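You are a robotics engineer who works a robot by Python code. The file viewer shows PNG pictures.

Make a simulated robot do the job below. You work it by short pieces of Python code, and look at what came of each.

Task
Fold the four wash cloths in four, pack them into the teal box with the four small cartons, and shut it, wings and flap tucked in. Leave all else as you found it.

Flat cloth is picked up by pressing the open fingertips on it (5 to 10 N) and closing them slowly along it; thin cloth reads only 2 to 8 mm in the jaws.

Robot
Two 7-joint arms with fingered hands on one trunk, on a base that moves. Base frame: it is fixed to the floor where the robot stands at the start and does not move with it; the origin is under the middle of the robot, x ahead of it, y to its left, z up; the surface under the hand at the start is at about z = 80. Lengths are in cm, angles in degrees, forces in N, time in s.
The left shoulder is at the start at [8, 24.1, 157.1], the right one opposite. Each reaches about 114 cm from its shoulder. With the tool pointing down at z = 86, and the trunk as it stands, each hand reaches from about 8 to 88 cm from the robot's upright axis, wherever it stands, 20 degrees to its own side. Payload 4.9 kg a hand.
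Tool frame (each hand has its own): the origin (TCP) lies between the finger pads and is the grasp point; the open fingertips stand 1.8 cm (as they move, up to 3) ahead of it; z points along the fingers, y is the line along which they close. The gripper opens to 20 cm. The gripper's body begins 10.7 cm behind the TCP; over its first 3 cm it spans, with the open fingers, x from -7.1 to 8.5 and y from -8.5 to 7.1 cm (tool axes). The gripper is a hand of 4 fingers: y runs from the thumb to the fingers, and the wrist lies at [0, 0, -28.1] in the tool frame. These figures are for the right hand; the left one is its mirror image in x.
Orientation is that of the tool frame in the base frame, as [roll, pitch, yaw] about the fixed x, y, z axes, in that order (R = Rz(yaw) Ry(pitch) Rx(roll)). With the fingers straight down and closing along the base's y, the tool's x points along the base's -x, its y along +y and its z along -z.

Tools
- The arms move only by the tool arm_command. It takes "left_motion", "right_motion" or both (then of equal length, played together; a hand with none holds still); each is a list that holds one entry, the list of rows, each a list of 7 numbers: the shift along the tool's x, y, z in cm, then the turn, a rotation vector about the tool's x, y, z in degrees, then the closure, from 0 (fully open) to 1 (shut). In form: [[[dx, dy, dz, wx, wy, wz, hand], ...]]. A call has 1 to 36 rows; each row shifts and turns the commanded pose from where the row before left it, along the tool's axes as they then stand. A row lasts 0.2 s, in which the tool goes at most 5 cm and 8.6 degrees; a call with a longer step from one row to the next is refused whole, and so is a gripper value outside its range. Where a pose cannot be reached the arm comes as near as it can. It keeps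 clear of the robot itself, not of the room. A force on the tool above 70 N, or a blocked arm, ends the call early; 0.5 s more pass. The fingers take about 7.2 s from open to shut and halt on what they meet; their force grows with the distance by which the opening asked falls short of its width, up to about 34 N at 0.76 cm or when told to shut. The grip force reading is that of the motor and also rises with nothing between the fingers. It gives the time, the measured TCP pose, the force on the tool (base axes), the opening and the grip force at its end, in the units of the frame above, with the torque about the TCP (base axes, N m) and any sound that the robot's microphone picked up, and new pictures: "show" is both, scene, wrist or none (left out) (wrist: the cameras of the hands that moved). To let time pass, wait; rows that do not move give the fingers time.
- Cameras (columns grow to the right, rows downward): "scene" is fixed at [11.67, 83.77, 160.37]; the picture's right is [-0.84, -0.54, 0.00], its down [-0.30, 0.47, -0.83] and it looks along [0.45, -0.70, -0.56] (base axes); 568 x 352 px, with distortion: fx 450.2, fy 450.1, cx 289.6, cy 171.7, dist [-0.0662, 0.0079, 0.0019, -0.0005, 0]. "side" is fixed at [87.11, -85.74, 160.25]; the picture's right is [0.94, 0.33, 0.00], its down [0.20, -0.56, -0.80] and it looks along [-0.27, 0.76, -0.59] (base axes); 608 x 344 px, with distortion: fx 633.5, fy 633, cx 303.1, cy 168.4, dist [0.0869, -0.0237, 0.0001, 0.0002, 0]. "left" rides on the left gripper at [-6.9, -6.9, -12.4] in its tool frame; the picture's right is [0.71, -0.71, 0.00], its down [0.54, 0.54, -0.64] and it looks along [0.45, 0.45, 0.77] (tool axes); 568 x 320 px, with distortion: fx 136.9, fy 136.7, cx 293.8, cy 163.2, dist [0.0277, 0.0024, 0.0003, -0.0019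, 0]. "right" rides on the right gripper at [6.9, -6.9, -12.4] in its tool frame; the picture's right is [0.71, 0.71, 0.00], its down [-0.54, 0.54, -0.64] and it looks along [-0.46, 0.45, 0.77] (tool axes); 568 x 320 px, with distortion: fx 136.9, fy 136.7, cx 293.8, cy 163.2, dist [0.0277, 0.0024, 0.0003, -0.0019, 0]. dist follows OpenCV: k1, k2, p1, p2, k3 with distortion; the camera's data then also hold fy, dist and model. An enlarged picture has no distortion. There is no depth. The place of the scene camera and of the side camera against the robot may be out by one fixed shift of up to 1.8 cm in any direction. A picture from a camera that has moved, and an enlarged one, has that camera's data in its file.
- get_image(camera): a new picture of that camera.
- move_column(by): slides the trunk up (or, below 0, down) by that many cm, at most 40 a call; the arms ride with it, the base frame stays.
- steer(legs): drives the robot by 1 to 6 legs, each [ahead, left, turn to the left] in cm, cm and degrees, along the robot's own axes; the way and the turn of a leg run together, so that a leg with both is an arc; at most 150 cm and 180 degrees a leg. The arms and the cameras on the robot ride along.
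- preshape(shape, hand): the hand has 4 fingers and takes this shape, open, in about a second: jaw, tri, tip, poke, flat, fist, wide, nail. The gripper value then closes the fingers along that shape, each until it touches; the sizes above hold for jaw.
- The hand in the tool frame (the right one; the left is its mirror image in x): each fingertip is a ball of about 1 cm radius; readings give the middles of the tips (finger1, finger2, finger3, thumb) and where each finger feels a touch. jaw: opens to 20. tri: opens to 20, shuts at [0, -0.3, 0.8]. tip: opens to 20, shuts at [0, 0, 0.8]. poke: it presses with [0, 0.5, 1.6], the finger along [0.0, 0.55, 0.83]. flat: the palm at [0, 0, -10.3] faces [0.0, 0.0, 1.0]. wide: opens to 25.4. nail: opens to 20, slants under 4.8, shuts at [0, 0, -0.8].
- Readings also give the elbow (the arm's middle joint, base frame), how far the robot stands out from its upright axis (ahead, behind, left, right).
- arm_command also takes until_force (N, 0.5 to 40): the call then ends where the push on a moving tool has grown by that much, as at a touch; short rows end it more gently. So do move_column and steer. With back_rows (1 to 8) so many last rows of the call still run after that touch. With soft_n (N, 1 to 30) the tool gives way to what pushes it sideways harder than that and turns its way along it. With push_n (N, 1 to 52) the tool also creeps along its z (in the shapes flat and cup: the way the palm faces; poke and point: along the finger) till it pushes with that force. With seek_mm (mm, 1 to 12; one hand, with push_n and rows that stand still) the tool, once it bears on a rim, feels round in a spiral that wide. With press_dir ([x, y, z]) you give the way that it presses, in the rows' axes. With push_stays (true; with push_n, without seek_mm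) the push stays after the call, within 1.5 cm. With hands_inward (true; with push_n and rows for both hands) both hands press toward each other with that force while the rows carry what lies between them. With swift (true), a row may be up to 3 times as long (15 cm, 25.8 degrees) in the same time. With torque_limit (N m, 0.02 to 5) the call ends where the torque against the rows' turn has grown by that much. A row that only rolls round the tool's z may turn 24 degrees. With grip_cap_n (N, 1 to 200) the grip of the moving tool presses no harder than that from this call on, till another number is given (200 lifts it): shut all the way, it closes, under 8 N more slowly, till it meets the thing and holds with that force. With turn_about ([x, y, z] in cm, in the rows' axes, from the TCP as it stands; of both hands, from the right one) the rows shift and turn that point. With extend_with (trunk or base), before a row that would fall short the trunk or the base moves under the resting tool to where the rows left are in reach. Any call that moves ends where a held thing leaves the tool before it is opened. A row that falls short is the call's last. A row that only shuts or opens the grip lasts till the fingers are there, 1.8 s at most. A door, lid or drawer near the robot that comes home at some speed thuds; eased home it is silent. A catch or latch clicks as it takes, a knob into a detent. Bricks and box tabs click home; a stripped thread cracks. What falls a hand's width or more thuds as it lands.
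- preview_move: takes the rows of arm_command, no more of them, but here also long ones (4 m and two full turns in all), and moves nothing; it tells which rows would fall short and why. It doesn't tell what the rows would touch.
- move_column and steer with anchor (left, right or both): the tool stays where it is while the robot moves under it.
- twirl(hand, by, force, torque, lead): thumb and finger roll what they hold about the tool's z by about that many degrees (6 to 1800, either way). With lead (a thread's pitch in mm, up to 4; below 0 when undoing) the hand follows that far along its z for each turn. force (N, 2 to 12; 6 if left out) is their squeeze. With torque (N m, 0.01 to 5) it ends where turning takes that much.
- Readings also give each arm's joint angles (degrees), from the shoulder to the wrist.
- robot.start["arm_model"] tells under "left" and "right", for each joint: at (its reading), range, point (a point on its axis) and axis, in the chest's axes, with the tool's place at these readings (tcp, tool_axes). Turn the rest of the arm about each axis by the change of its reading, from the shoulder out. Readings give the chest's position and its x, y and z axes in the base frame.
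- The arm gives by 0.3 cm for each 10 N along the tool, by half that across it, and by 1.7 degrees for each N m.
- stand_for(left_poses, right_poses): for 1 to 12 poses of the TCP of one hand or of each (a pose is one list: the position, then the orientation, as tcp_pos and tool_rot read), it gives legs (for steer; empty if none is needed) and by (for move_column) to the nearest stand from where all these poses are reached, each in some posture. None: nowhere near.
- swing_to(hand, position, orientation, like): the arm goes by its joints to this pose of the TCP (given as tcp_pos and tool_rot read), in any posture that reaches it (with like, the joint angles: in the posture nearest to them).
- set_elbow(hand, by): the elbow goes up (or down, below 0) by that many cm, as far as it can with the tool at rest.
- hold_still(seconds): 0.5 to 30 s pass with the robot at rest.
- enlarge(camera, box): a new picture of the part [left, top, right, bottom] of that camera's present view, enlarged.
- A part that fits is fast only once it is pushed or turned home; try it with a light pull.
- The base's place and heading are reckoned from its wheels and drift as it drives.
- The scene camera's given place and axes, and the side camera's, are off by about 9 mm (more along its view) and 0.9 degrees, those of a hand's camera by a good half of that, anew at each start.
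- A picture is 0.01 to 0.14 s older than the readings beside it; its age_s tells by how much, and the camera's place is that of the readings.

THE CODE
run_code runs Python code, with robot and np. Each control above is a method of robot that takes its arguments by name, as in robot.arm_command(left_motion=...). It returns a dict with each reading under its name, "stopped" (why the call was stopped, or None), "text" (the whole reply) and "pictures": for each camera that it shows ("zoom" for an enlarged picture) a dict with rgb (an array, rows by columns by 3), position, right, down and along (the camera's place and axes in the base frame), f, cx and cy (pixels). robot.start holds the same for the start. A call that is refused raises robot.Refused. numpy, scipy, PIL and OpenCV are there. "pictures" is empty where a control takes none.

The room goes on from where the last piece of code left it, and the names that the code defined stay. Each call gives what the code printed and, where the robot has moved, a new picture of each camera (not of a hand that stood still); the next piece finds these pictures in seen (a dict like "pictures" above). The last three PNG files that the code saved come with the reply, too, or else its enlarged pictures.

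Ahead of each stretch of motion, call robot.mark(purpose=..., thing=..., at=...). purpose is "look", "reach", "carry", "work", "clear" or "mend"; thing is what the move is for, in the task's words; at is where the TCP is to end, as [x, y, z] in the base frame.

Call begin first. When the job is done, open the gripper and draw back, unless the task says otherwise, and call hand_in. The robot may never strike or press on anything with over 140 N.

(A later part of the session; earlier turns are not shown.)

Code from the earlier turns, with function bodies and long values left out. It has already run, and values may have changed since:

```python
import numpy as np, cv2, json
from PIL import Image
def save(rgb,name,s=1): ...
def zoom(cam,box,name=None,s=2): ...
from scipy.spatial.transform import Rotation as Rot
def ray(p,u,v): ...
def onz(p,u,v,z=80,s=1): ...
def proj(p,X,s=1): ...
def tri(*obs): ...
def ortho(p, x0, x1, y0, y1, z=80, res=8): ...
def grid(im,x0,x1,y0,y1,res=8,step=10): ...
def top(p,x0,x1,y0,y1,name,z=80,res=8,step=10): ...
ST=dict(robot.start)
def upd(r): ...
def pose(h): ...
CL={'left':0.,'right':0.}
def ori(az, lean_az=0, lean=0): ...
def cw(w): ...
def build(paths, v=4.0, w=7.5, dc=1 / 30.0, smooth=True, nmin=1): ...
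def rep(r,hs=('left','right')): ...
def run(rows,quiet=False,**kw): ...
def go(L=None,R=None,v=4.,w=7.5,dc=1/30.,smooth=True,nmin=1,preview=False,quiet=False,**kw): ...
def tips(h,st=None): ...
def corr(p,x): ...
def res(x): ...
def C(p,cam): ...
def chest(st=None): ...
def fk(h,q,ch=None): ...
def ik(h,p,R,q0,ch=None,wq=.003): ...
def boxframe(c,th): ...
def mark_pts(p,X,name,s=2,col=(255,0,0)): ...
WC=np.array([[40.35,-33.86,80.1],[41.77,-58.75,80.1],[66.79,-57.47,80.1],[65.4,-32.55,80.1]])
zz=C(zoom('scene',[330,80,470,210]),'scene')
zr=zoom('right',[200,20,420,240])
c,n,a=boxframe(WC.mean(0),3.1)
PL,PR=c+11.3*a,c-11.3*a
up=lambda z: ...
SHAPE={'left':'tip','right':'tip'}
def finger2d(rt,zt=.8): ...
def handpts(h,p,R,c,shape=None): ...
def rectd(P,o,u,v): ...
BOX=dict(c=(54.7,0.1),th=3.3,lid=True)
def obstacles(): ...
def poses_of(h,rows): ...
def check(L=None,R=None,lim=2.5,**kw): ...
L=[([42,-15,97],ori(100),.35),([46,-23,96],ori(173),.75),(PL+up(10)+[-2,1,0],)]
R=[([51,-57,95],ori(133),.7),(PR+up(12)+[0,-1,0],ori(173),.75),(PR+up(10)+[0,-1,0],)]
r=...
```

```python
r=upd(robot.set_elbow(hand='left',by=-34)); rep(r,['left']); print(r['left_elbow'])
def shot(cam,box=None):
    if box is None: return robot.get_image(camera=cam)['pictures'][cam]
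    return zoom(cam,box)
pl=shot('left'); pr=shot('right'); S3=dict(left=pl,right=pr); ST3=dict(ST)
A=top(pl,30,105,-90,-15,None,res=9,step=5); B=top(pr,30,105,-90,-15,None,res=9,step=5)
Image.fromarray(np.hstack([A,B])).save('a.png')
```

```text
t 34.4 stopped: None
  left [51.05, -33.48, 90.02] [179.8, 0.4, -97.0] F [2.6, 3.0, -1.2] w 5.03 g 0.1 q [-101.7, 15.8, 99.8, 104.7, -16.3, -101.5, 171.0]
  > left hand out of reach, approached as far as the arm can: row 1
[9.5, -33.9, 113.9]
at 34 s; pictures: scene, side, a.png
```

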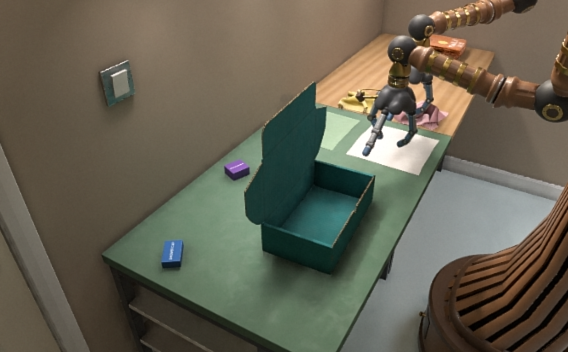

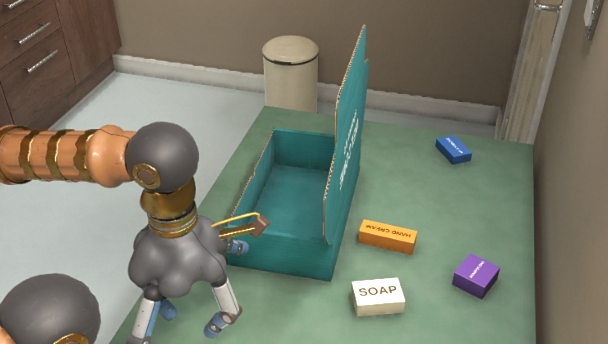

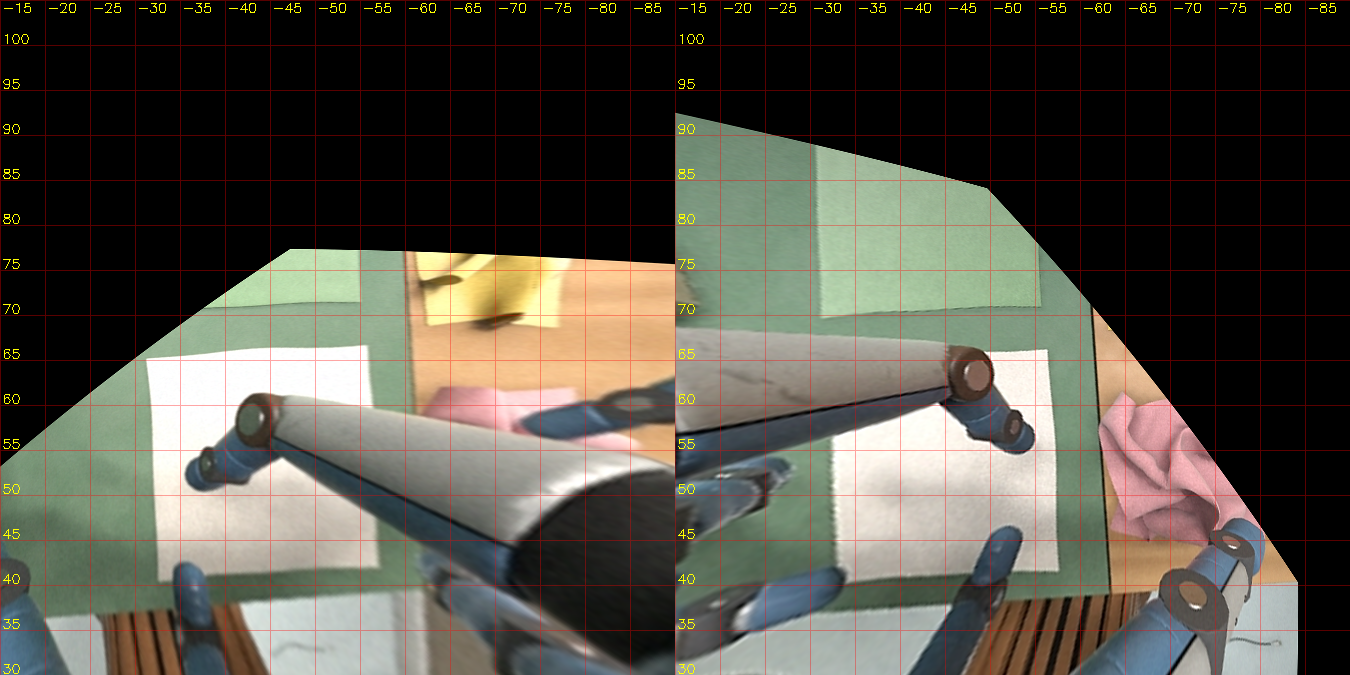

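```python
c,n,a=boxframe((53.4,-44.4),3.3)
PL,PR=c+11.0*a,c-11.0*a
L=[(PL+up(5),ori(173),cw(4.5)),(PL+up(2.6),)]; R=[(PR+up(5),ori(173),cw(4.5)),(PR+up(2.6),)]
check(L,R)
rr=go(L+[(PL+up(16),),(PL+up(2)-11*n,)],R+[(PR+up(16),),(PR+up(2)-11*n,)],preview=True)
robot.mark(purpose='reach',thing='white wash cloth',at=list(PR+up(1.8)))
r=go(L,R,v=[2.5,1.2])
def still(hs,n,c=None):
    return {h:[[0,0,0,0,0,0,float(CL[h] if c is None else CL[h]+(c-CL[h])*(i+1)/n)] for i in range(n)] for h in hs}
r=run(still(['left','right'],7),push_n=6)
print(r['left_fingertips'],r['right_fingertips'])
```

```text
near (of 5 ): {('left', 'table'): (0.8, 4), ('right', 'table'): (0.8, 4), 'hands': (1.1, 4)}
every row is in reach
left fingertips at the last pose, as now bent (base frame): [[43.5, -20.0, 82.9], [38.3, -33.7, 81.2], [40.0, -48.4, 83.0], [45.2, -34.6, 81.2]]
right fingertips at the last pose, as now bent (base frame): [[41.3, -70.5, 83.3], [39.7, -55.6, 81.2], [44.7, -42.1, 82.8], [46.5, -56.4, 81.2]]
t 36.1 stopped: None
  left [52.76, -33.49, 82.54] [-180.0, -0.1, -97.0] F [2.1, 2.1, 0.9] w 4.56 g 0.2 q [-89.8, 26.0, 102.2, 92.8, -25.2, -87.1, 160.3]
  right [54.04, -55.41, 82.6] [-180.0, 0.1, -97.1] F [0.9, -0.7, -1.1] w 4.42 g 0.1 q [46.2, 41.1, -108.5, 90.1, 39.5, -77.9, -114.6]
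  > left joints allow a turn about the tool's z of: [350.0, -60.0]
  > right joints allow a turn about the tool's z of: [320.0, -90.0]
t 38.0 stopped: None
  left [52.74, -33.54, 81.98] [-180.0, 0.0, -97.0] F [1.9, 2.3, 4.4] w 4.62 g 0.1 q [-89.4, 25.9, 102.1, 91.8, -25.2, -86.3, 160.5]
  right [54.03, -55.41, 81.93] [-180.0, 0.2, -97.1] F [-0.4, -1.5, 4.7] w 4.79 g 1.5 q [45.9, 40.8, -108.5, 89.0, 39.4, -77.1, -115.0]
  > left joints allow a turn about the tool's z of: [350.0, -60.0]
  > right joints allow a turn about the tool's z of: [320.0, -90.0]
[[-14.63, -0.02, -1.27], [-0.02, 3.29, 0.78], [14.56, 0.06, -1.35], [-0.04, -3.2, 0.73]] [[14.61, 0.04, -1.29], [0.06, 3.16, 0.85], [-14.64, 0.09, -1.27], [0.0, -3.43, 0.62]]
at 38 s; pictures: scene, right, left, side
```

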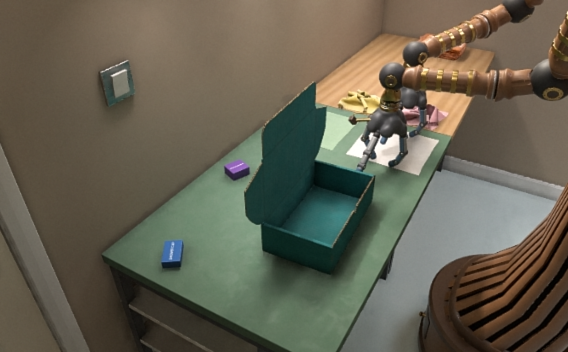

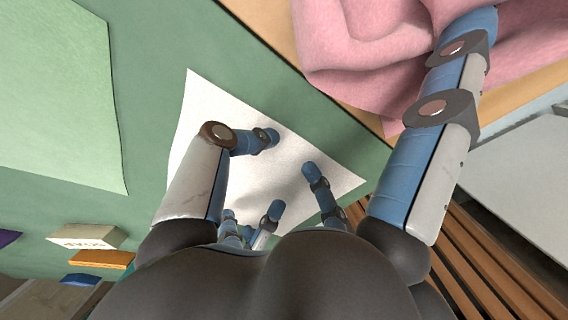

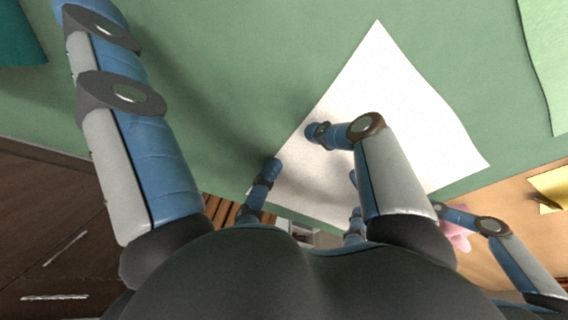

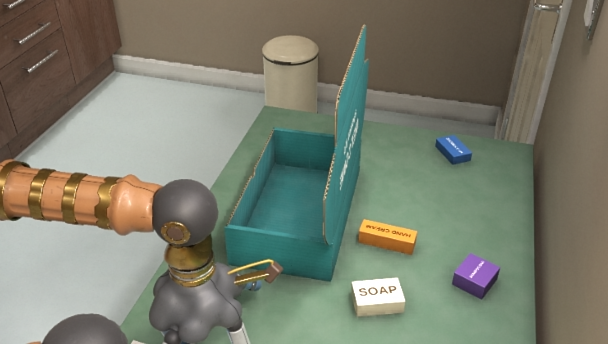

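```python
print(r['text'])
pl=zoom('left',[230,80,400,210]); mark_pts(pl,np.r_[tips('left'),tips('left')-up(1)],'a.png')
pr=zoom('right',[220,90,390,220]); mark_pts(pr,np.r_[tips('right'),tips('right')-up(1)],'b.png')
zz=zoom('scene',[340,110,450,185],'c.png')
```

```text
t: 38.0
left_tcp_pos: [52.74, -33.54, 81.98]
left_tool_rot: [-180.0, 0.0, -97.0]
left_ft_force: [1.9, 2.3, 4.4]
left_mean force: [2.11, 2.37, 2.01]
left_wrist_torque: [-0.4, 0.77, 0.04]
left_width: 4.62
left_gripper_force: 0.1
left_shape: tip
left_fingertips: [[-14.63, -0.02, -1.27], [-0.02, 3.29, 0.78], [14.56, 0.06, -1.35], [-0.04, -3.2, 0.73]]
left_joint angles: [-89.4, 25.9, 102.1, 91.8, -25.2, -86.3, 160.5]
left_elbow: [12.1, -40.6, 116.5]
right_tcp_pos: [54.03, -55.41, 81.93]
right_tool_rot: [-180.0, 0.2, -97.1]
right_ft_force: [-0.4, -1.5, 4.7]
right_mean force: [0.69, -0.19, 3.53]
right_wrist_torque: [0.28, 0.5, 0.01]
right_width: 4.79
right_gripper_force: 1.5
right_shape: tip
right_fingertips: [[14.61, 0.04, -1.29], [0.06, 3.16, 0.85], [-14.64, 0.09, -1.27], [0.0, -3.43, 0.62]]
right_joint angles: [45.9, 40.8, -108.5, 89.0, 39.4, -77.1, -115.0]
right_elbow: [30.5, -87.5, 122.4]
left joints allow a turn about the tool's z of: [350.0, -60.0]
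right joints allow a turn about the tool's z of: [320.0, -90.0]
trunk travel left (down, up): [-58.9, 25.1]
robot x, y, heading: [-0.38, -46.37, 0.2]
stands out: [63.0, 30.0, 33.0, 50.0]
chest position: [0.27, -46.16, 157.11]
chest axes: [[1.0, 0.0042, -0.0027], [-0.0042, 1.0, 0.0011], [0.0027, -0.0011, 1.0]]
at 38 s; pictures: a.png, b.png, c.png
```

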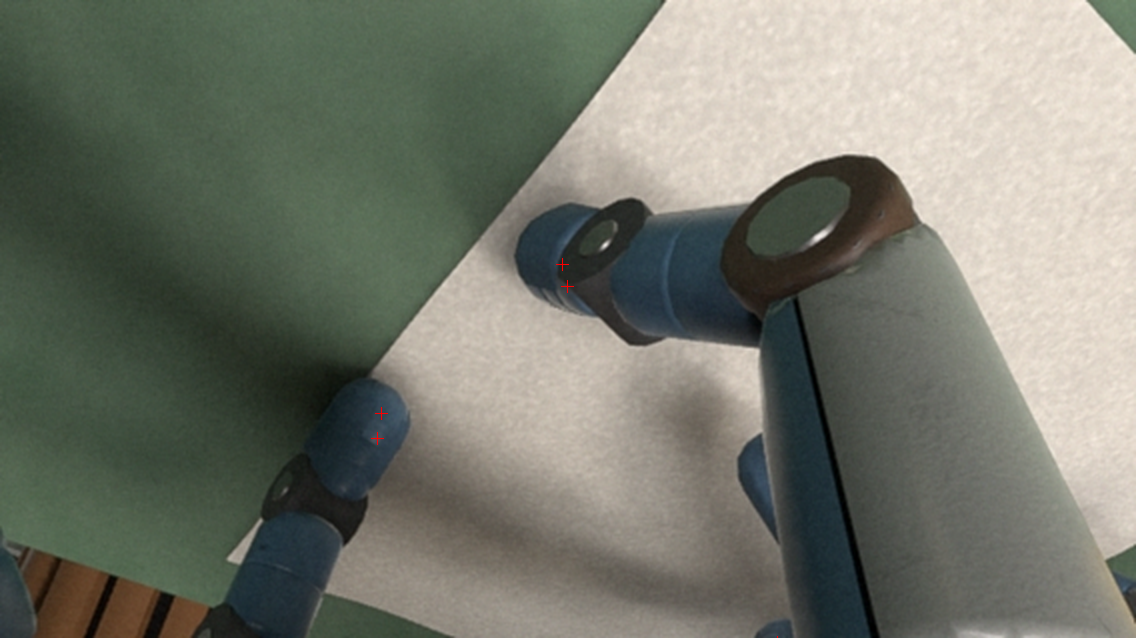

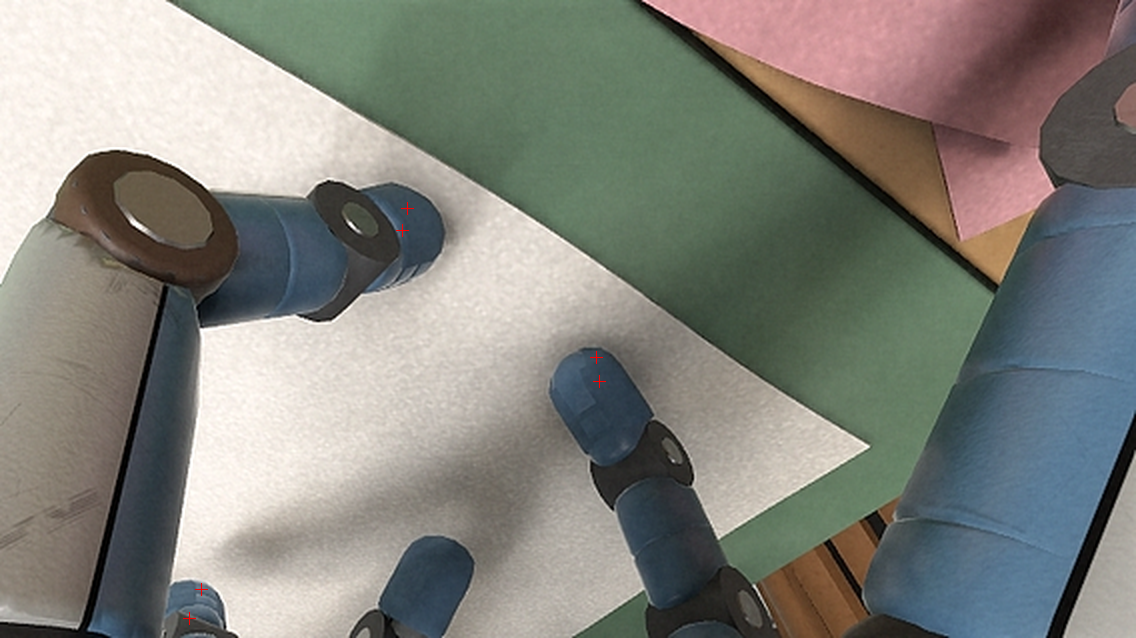

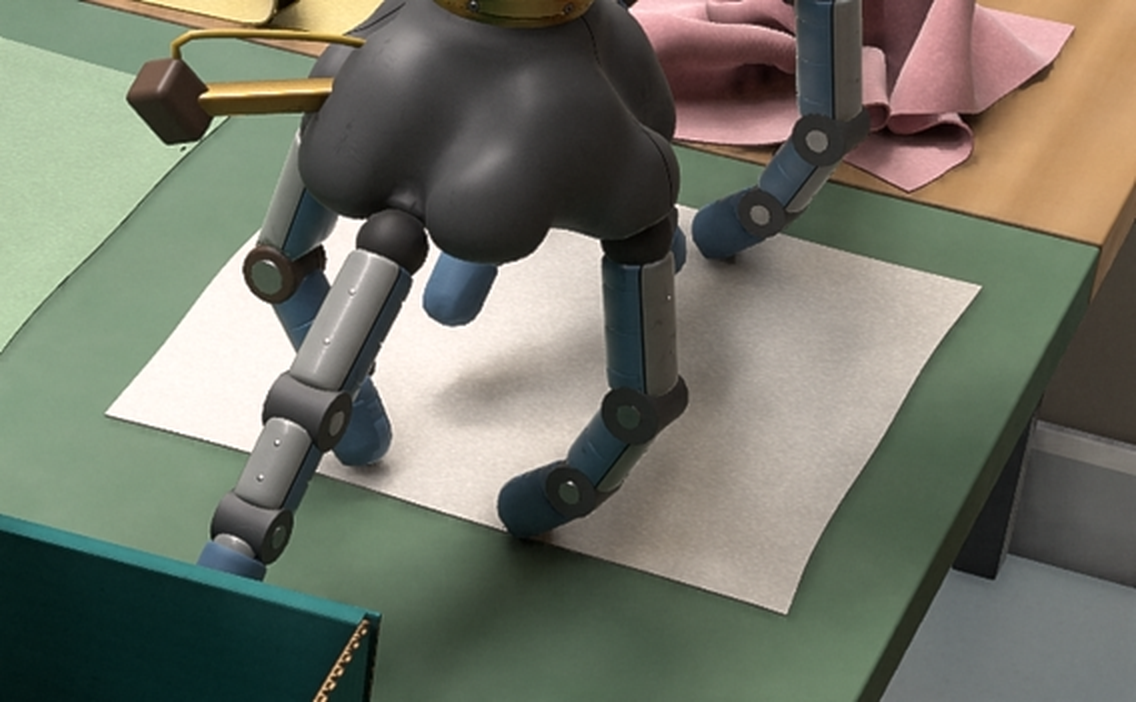

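```python
def cat(*rs): return {h:sum([r[h] for r in rs],[]) for h in rs[0]}
def pinch(hs,push=8,pre=5,n=12,post=3):
    rows=cat(still(hs,pre),still(hs,n,1.0),{h:[[0,0,0,0,0,0,1.0]]*post for h in hs})
    r=run(rows,push_n=push)
    for h in hs: print(r[h+'_fingertips'])
    return r
robot.mark(purpose='work',thing='white wash cloth',at=list(PR+up(1.8)))
r=pinch(['left','right'])
pl=zoom('left',[210,60,420,220],'a.png')
pr=zoom('right',[190,60,400,220],'b.png')
zz=zoom('scene',[340,110,450,185],'c.png')
```

```text
t 42.1 stopped: stopped in row 13 (right hand): the held thing left the tool; the commanded pose is now the measured one
  left [52.79, -33.49, 81.54] [-179.9, -0.1, -97.0] F [2.0, 1.7, 0.7] w 1.77 g 22.0 q [-89.1, 25.9, 102.2, 91.2, -25.2, -85.7, 160.4]
  right [54.1, -55.43, 81.44] [-179.9, 0.1, -97.1] F [1.0, -0.9, 0.9] w 1.53 g 25.3 q [45.7, 40.6, -108.6, 88.3, 39.2, -76.5, -115.1]
  > left joints allow a turn about the tool's z of: [350.0, -60.0]
  > right joints allow a turn about the tool's z of: [320.0, -90.0]
  > stopped in row 13 (right hand): the held thing left the tool; the commanded pose is now the measured one
[[-12.45, 0.08, 0.19], [0.0, 0.46, 0.07], [12.64, 0.04, 0.11], [-0.05, -0.76, 0.21]]
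[[13.97, -0.03, -0.77], [0.07, 0.55, 0.14], [-14.09, 0.08, -0.76], [-0.02, -0.96, 0.32]]
at 43 s; pictures: scene, right, left, side, a.png, b.png, c.png
```

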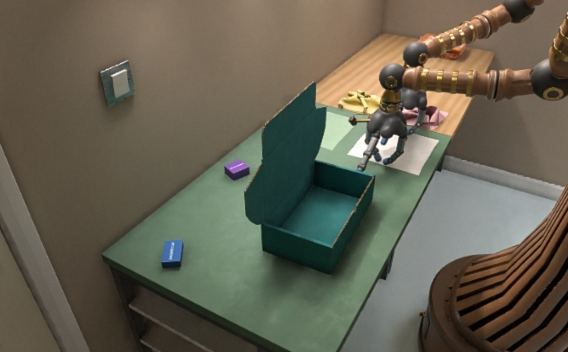

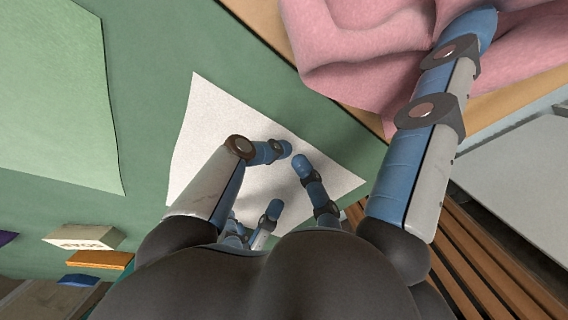

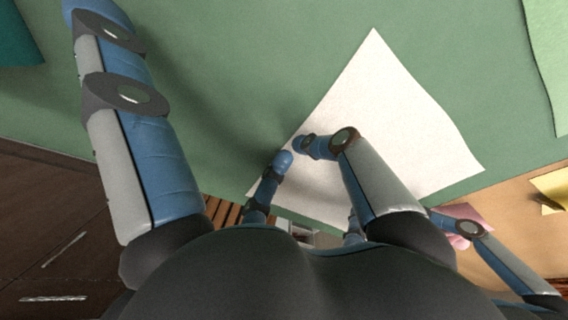

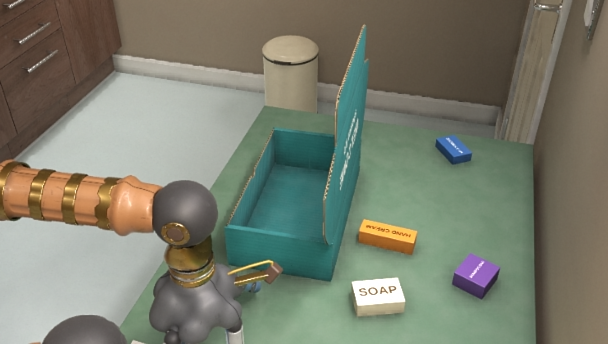

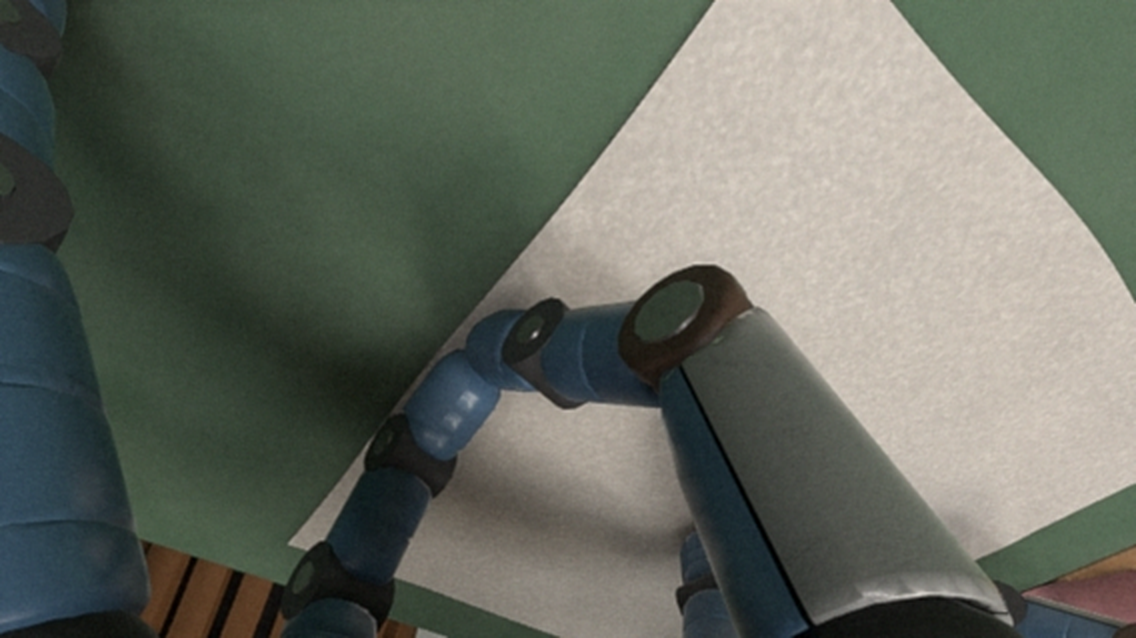

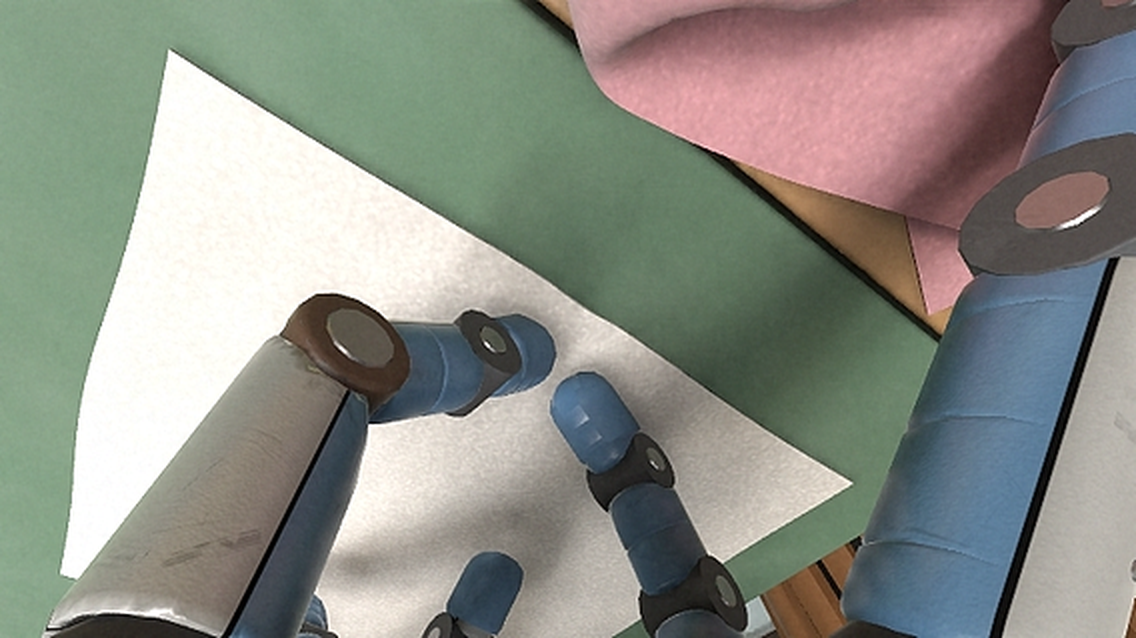

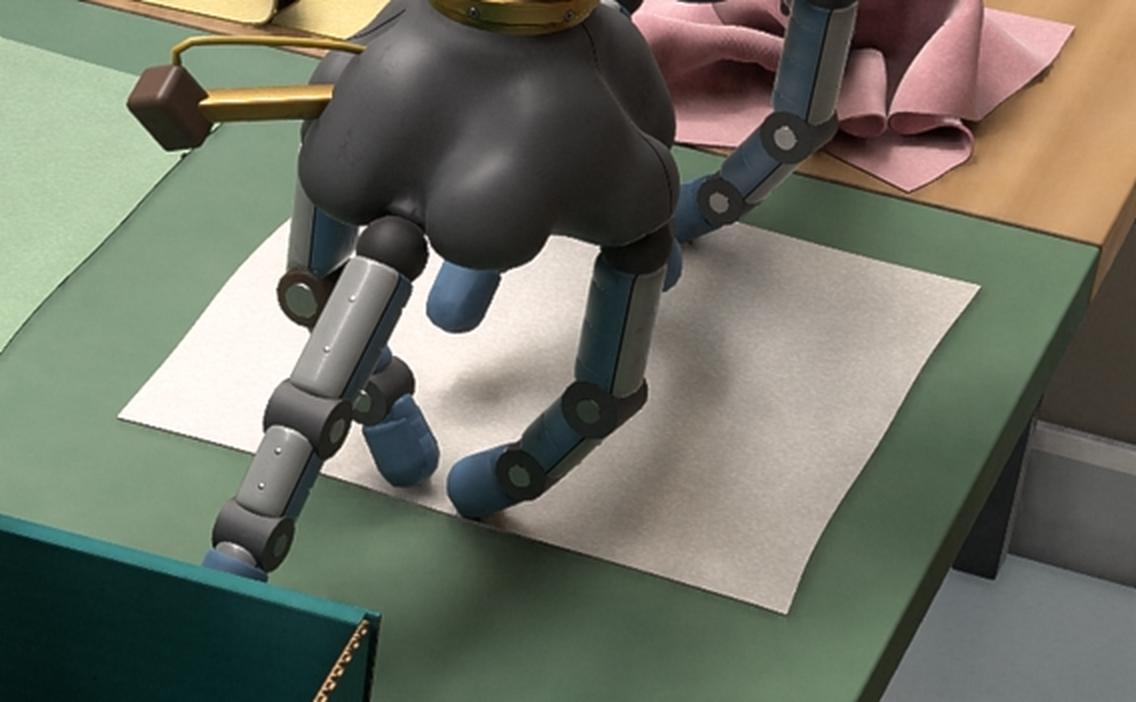

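```python
print(r['text'])
r=upd(robot.hold_still(seconds=0.5)); print(r['text'])
pl=zoom('left',[250,115,345,185]); mark_pts(pl,tips('left'),'a.png')
pr=zoom('right',[250,115,345,185]); mark_pts(pr,tips('right'),'b.png')
zz=zoom('scene',[355,135,415,175],'c.png')
```

```text
t: 42.1
left_tcp_pos: [52.79, -33.49, 81.54]
left_tool_rot: [-179.9, -0.1, -97.0]
left_ft_force: [2.0, 1.7, 0.7]
left_mean force: [2.11, 2.69, 6.56]
left_wrist_torque: [-0.46, 0.44, -0.11]
left_width: 1.77
left_gripper_force: 22.0
left_shape: tip
left_fingertips: [[-12.45, 0.08, 0.19], [0.0, 0.46, 0.07], [12.64, 0.04, 0.11], [-0.05, -0.76, 0.21]]
left_joint angles: [-89.1, 25.9, 102.2, 91.2, -25.2, -85.7, 160.4]
left_elbow: [12.1, -40.5, 116.5]
right_tcp_pos: [54.1, -55.43, 81.44]
right_tool_rot: [-179.9, 0.1, -97.1]
right_ft_force: [1.0, -0.9, 0.9]
right_mean force: [0.49, -0.32, 6.34]
right_wrist_torque: [-0.05, 0.01, -0.03]
right_width: 1.53
right_gripper_force: 25.3
right_shape: tip
right_fingertips: [[13.97, -0.03, -0.77], [0.07, 0.55, 0.14], [-14.09, 0.08, -0.76], [-0.02, -0.96, 0.32]]
right_joint angles: [45.7, 40.6, -108.6, 88.3, 39.2, -76.5, -115.1]
right_elbow: [30.5, -87.3, 122.3]
left joints allow a turn about the tool's z of: [350.0, -60.0]
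right joints allow a turn about the tool's z of: [320.0, -90.0]
trunk travel left (down, up): [-58.9, 25.1]
robot x, y, heading: [-0.38, -46.37, 0.2]
stands out: [63.0, 30.0, 33.0, 50.0]
chest position: [0.31, -46.15, 157.09]
chest axes: [[1.0, 0.0042, -0.003], [-0.0042, 1.0, 0.001], [0.003, -0.001, 1.0]]
stopped in row 13 (right hand): the held thing left the tool; the commanded pose is now the measured one
t: 43.3
left_tcp_pos: [52.72, -33.5, 81.86]
left_tool_rot: [-179.9, -0.1, -97.0]
left_ft_force: [0.5, 1.7, 8.9]
left_mean force: [0.55, 1.74, 8.2]
left_wrist_torque: [-0.28, 0.59, -0.1]
left_width: 1.43
left_gripper_force: 0.1
left_shape: tip
left_fingertips: [[-14.65, 0.02, -1.26], [-0.01, 1.44, 0.69], [14.64, 0.0, -1.29], [0.04, -1.36, 0.72]]
left_joint angles: [-89.0, 26.0, 101.9, 91.4, -25.3, -86.0, 160.4]
left_elbow: [12.2, -40.6, 116.6]
right_tcp_pos: [53.9, -55.37, 81.81]
right_tool_rot: [179.9, 0.2, -97.0]
right_ft_force: [-6.1, -1.2, 13.0]
right_mean force: [-4.88, -0.96, 11.78]
right_wrist_torque: [0.23, 0.09, 0.08]
right_width: 1.5
right_gripper_force: 0.1
right_shape: tip
right_fingertips: [[14.63, 0.0, -1.31], [0.0, 1.42, 0.74], [-14.74, 0.03, -1.26], [-0.01, -1.41, 0.59]]
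right_joint angles: [45.8, 40.7, -108.5, 88.6, 39.5, -76.8, -115.2]
right_elbow: [30.5, -87.4, 122.4]
trunk travel left (down, up): [-58.9, 25.1]
robot x, y, heading: [-0.39, -46.37, 0.2]
stands out: [63.0, 30.0, 33.0, 50.0]
chest position: [0.07, -46.14, 157.12]
chest axes: [[1.0, 0.0043, -0.0014], [-0.0042, 1.0, 0.0009], [0.0014, -0.0009, 1.0]]
at 43 s; pictures: scene, side, a.png, b.png, c.png
```

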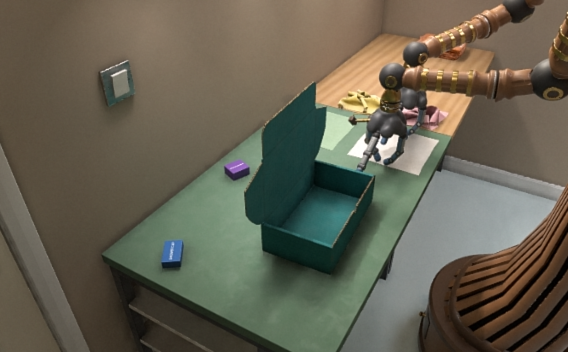

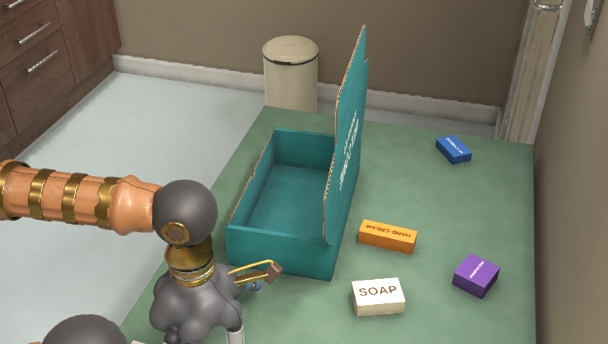

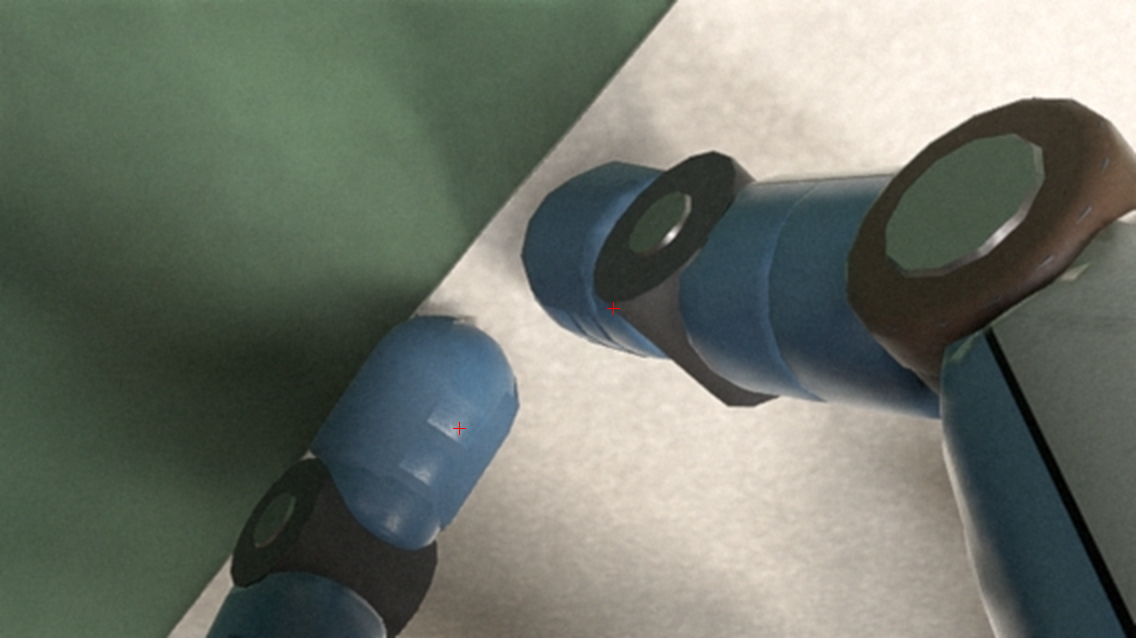

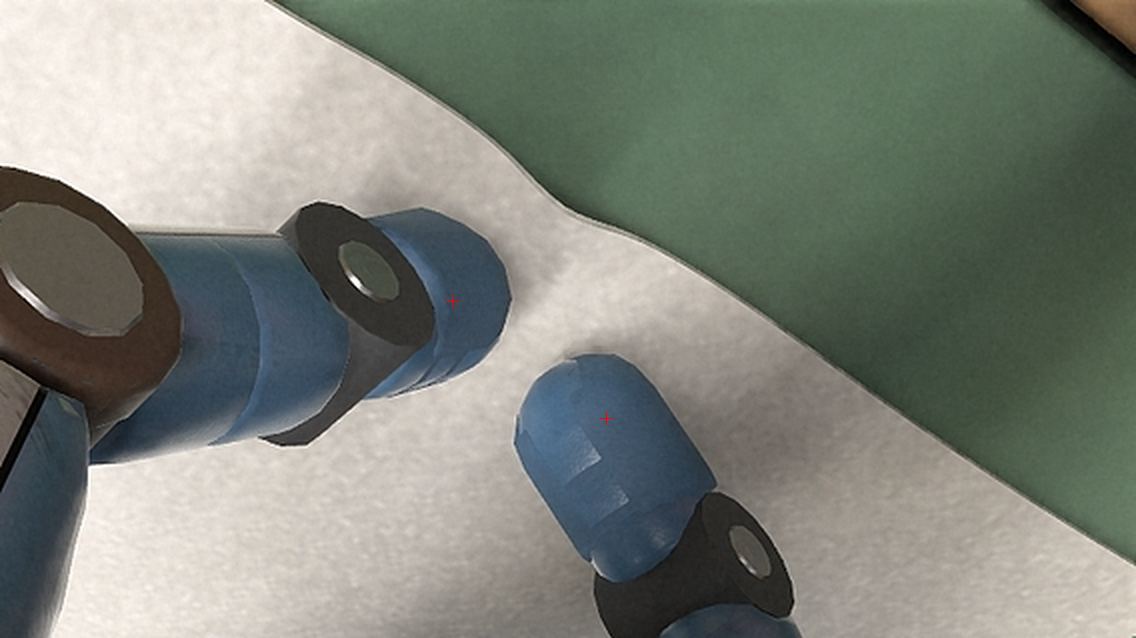

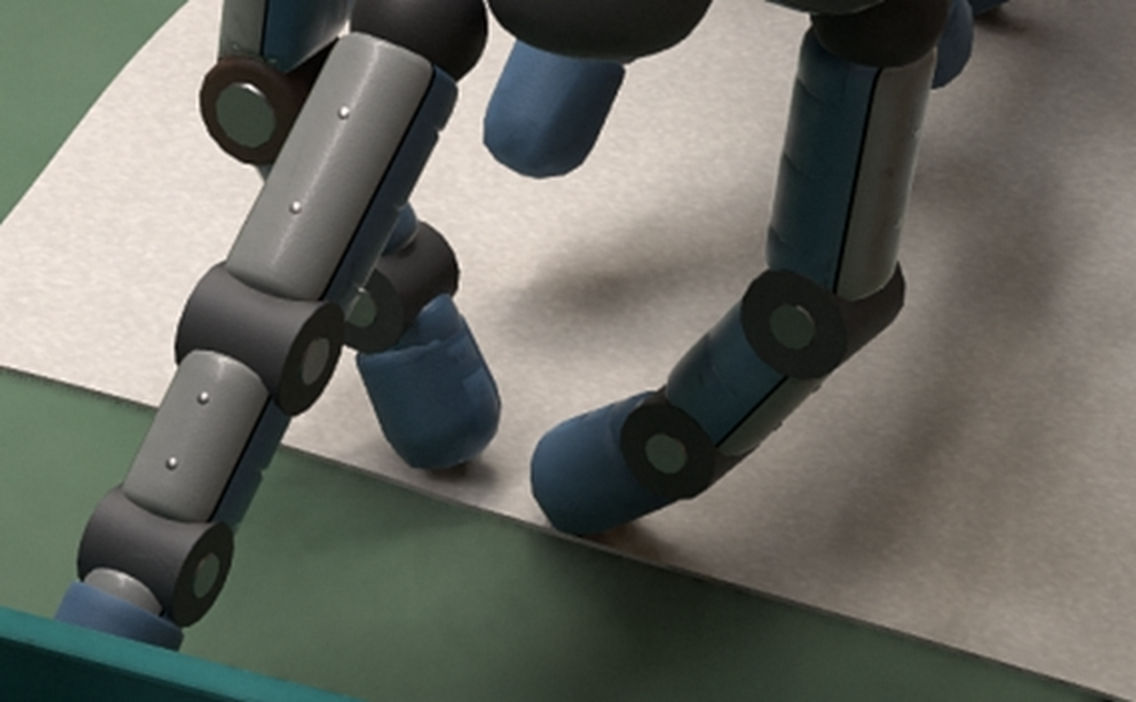

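```python
CL['left']=CL['right']=cw(1.5)
c,n,a=boxframe((53.2,-44.5),3.3)
PL,PR=c+10.8*a,c-10.8*a
robot.mark(purpose='mend',thing='white wash cloth',at=list(PR+up(1.8)))
L=[(pose('left')[0]+up(.9),),(PL+up(2.7),ori(174),cw(7)),(PL+up(2.2),)]; R=[(pose('right')[0]+up(.9),),(PR+up(2.7),ori(174),cw(7)),(PR+up(2.2),)]
r=go(L,R,v=1,quiet=True)
hs=['left','right']
r=run(cat(still(hs,6),still(hs,8,cw(4))),push_n=8,grip_cap_n=12)
print(r['left_fingertips'],r['right_fingertips'],r.get('left_mean force'),r.get('right_mean force'))
pl=zoom('left',[210,60,420,220],'a.png')
pr=zoom('right',[190,60,400,220],'b.png')
zz=zoom('scene',[340,110,450,185],'c.png')
```

```text
t 48.4 stopped: stopped in row 7 (left hand): the held thing left the tool; the commanded pose is now the measured one
  left [52.66, -33.77, 81.86] [-179.6, 0.2, -96.0] F [1.3, -0.3, 4.0] w 6.49 g 0.1 q [-86.0, 33.8, 107.3, 91.9, -32.3, -81.6, 154.2]
  right [53.92, -55.34, 81.88] [-179.7, -0.1, -96.0] F [-0.2, 1.0, 3.9] w 6.49 g 0.0 q [45.7, 41.1, -108.9, 89.2, 39.1, -77.0, -115.3]
  > right_touch: [-, -, -, [-0.05, -4.33, 1.85]]
  > left joints allow a turn about the tool's z of: [360.0, -60.0]
  > right joints allow a turn about the tool's z of: [320.0, -90.0]
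  > stopped in row 7 (left hand): the held thing left the tool; the commanded pose is now the measured one
[[-14.43, -0.03, -1.09], [0.09, 3.92, 0.68], [14.47, -0.03, -1.21], [0.05, -4.08, 0.66]] [[14.63, 0.0, -1.31], [0.04, 4.02, 0.68], [-14.52, -0.01, -1.27], [0.07, -4.17, 0.68]] [1.41, -0.9, 7.0] [-0.17, 0.64, 6.89]
at 49 s; pictures: scene, right, left, side, a.png, b.png, c.png
```

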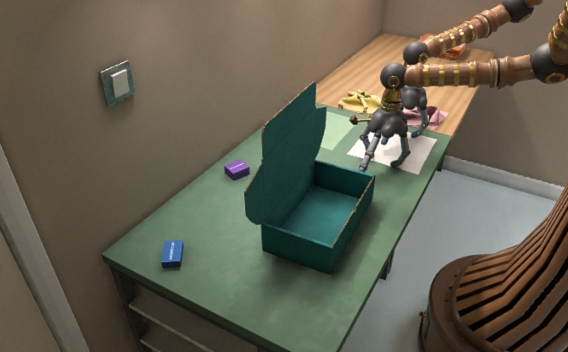

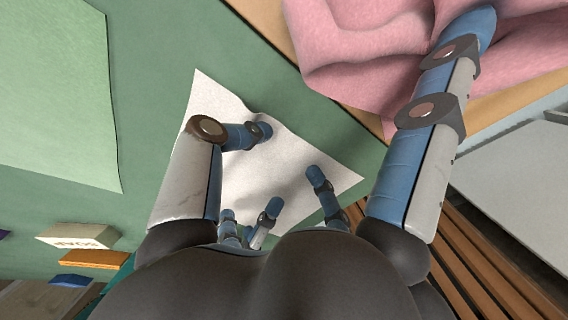

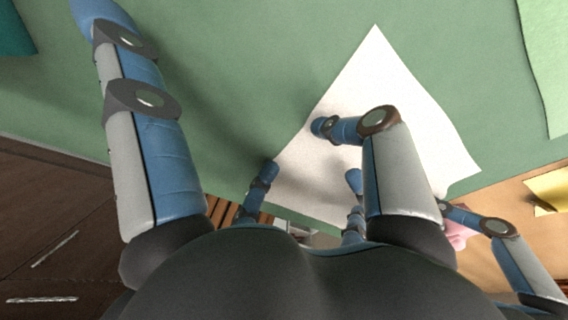

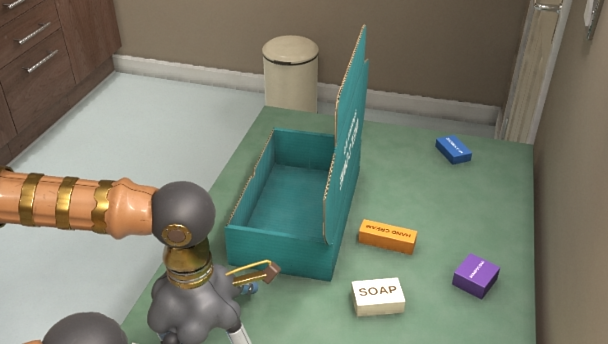

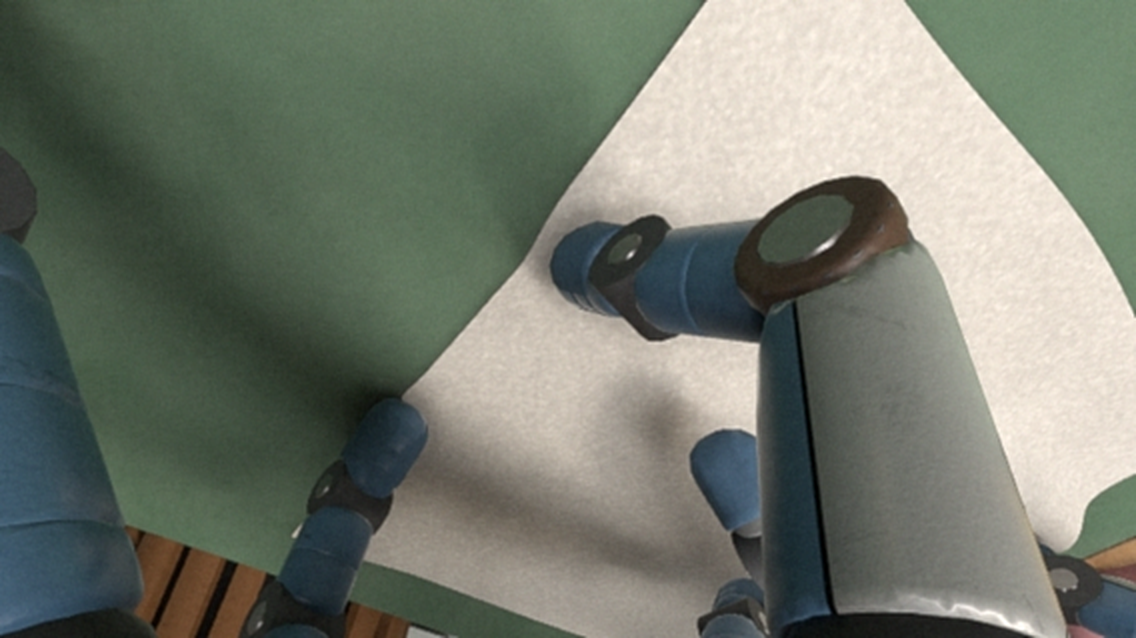

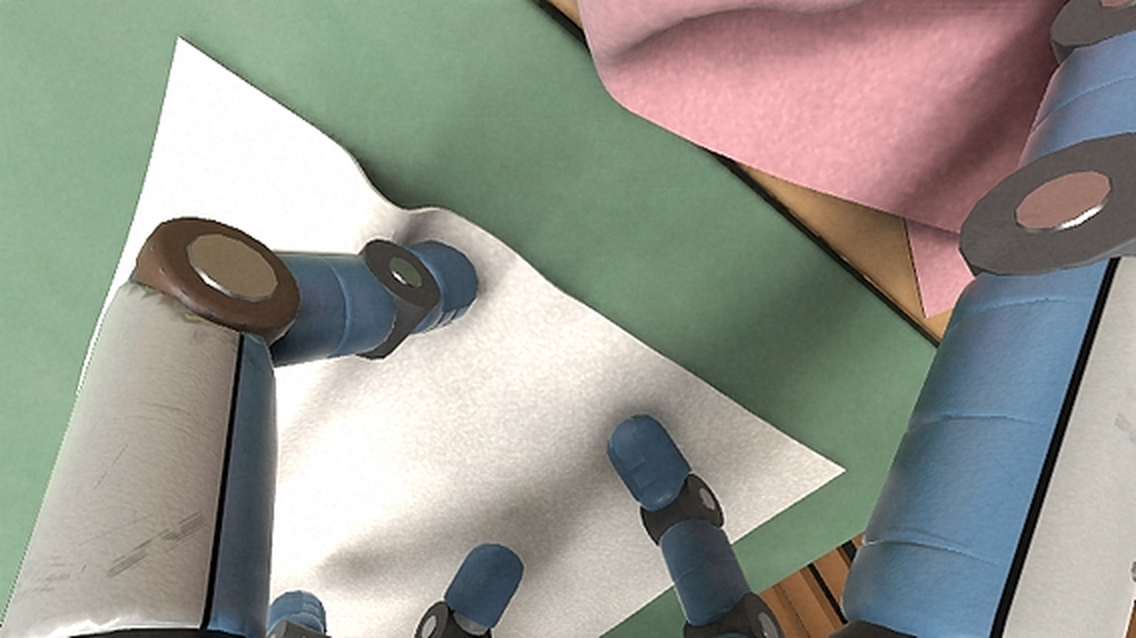

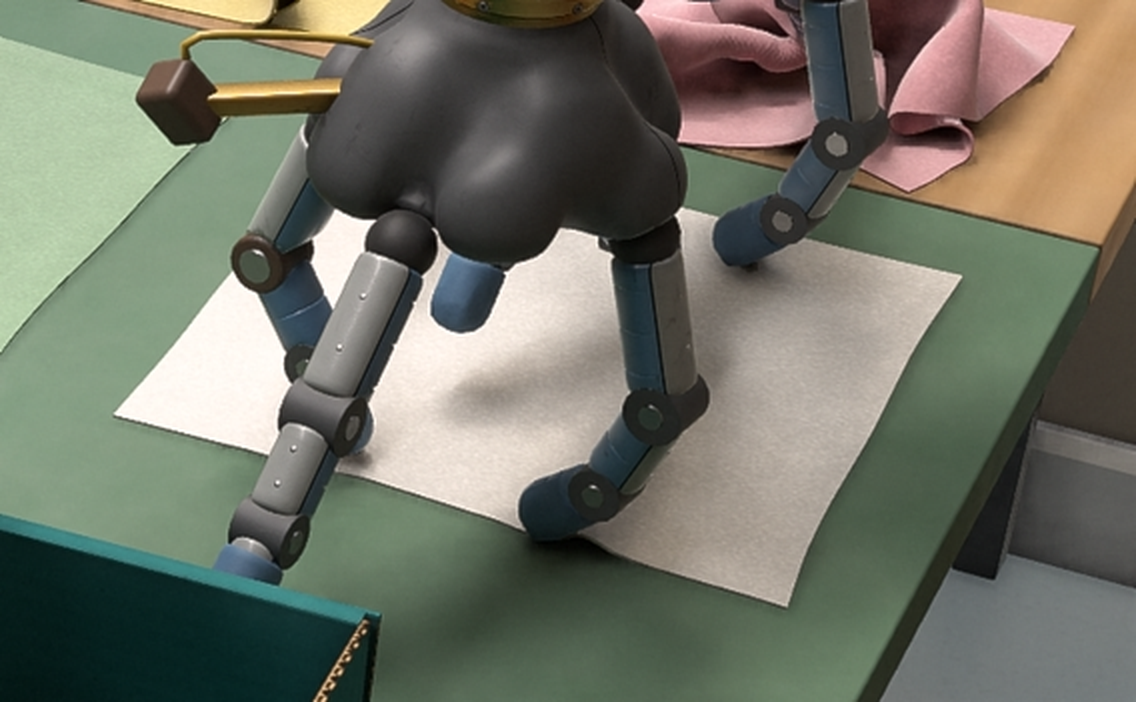

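```python
CL['left']=CL['right']=cw(6.5)
def rowsc(hs,cs): return {h:[[0,0,0,0,0,0,float(c)] for c in cs] for h in hs}
r=run(rowsc(hs,[cw(6.5)]*3+[cw(3)]*2),push_n=8,grip_cap_n=200)
print(r['left_fingertips'],r['right_fingertips'],r.get('left_mean force'),r.get('right_mean force'))
pl=zoom('left',[210,60,420,220],'a.png')
pr=zoom('right',[190,60,400,220],'b.png')
zz=zoom('scene',[340,110,450,185],'c.png')
```

```text
t 50.8 stopped: stopped in row 4 (left hand): the held thing left the tool; the commanded pose is now the measured one
  left [52.72, -33.75, 81.82] [-179.6, 0.2, -96.0] F [1.3, 0.9, -1.2] w 1.56 g 33.5 q [-86.0, 33.8, 107.4, 92.0, -32.3, -81.6, 154.1]
  right [54.0, -55.45, 81.62] [180.0, -0.1, -96.0] F [0.2, 0.3, 1.0] w 1.6 g 33.7 q [45.6, 41.0, -108.8, 88.8, 39.4, -76.8, -115.6]
  > left joints allow a turn about the tool's z of: [360.0, -60.0]
  > right joints allow a turn about the tool's z of: [320.0, -90.0]
  > stopped in row 4 (left hand): the held thing left the tool; the commanded pose is now the measured one
[[-13.98, -0.01, -0.86], [-0.03, 0.52, -0.22], [14.23, 0.11, -1.05], [0.07, -1.07, 0.12]] [[12.82, -0.04, 0.02], [-0.06, 0.62, -0.39], [-12.89, -0.06, -0.07], [0.12, -1.16, 0.26]] [1.3, 0.23, 7.01] [-1.58, -0.17, 6.95]
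at 52 s; pictures: scene, right, left, side, a.png, b.png, c.png
```

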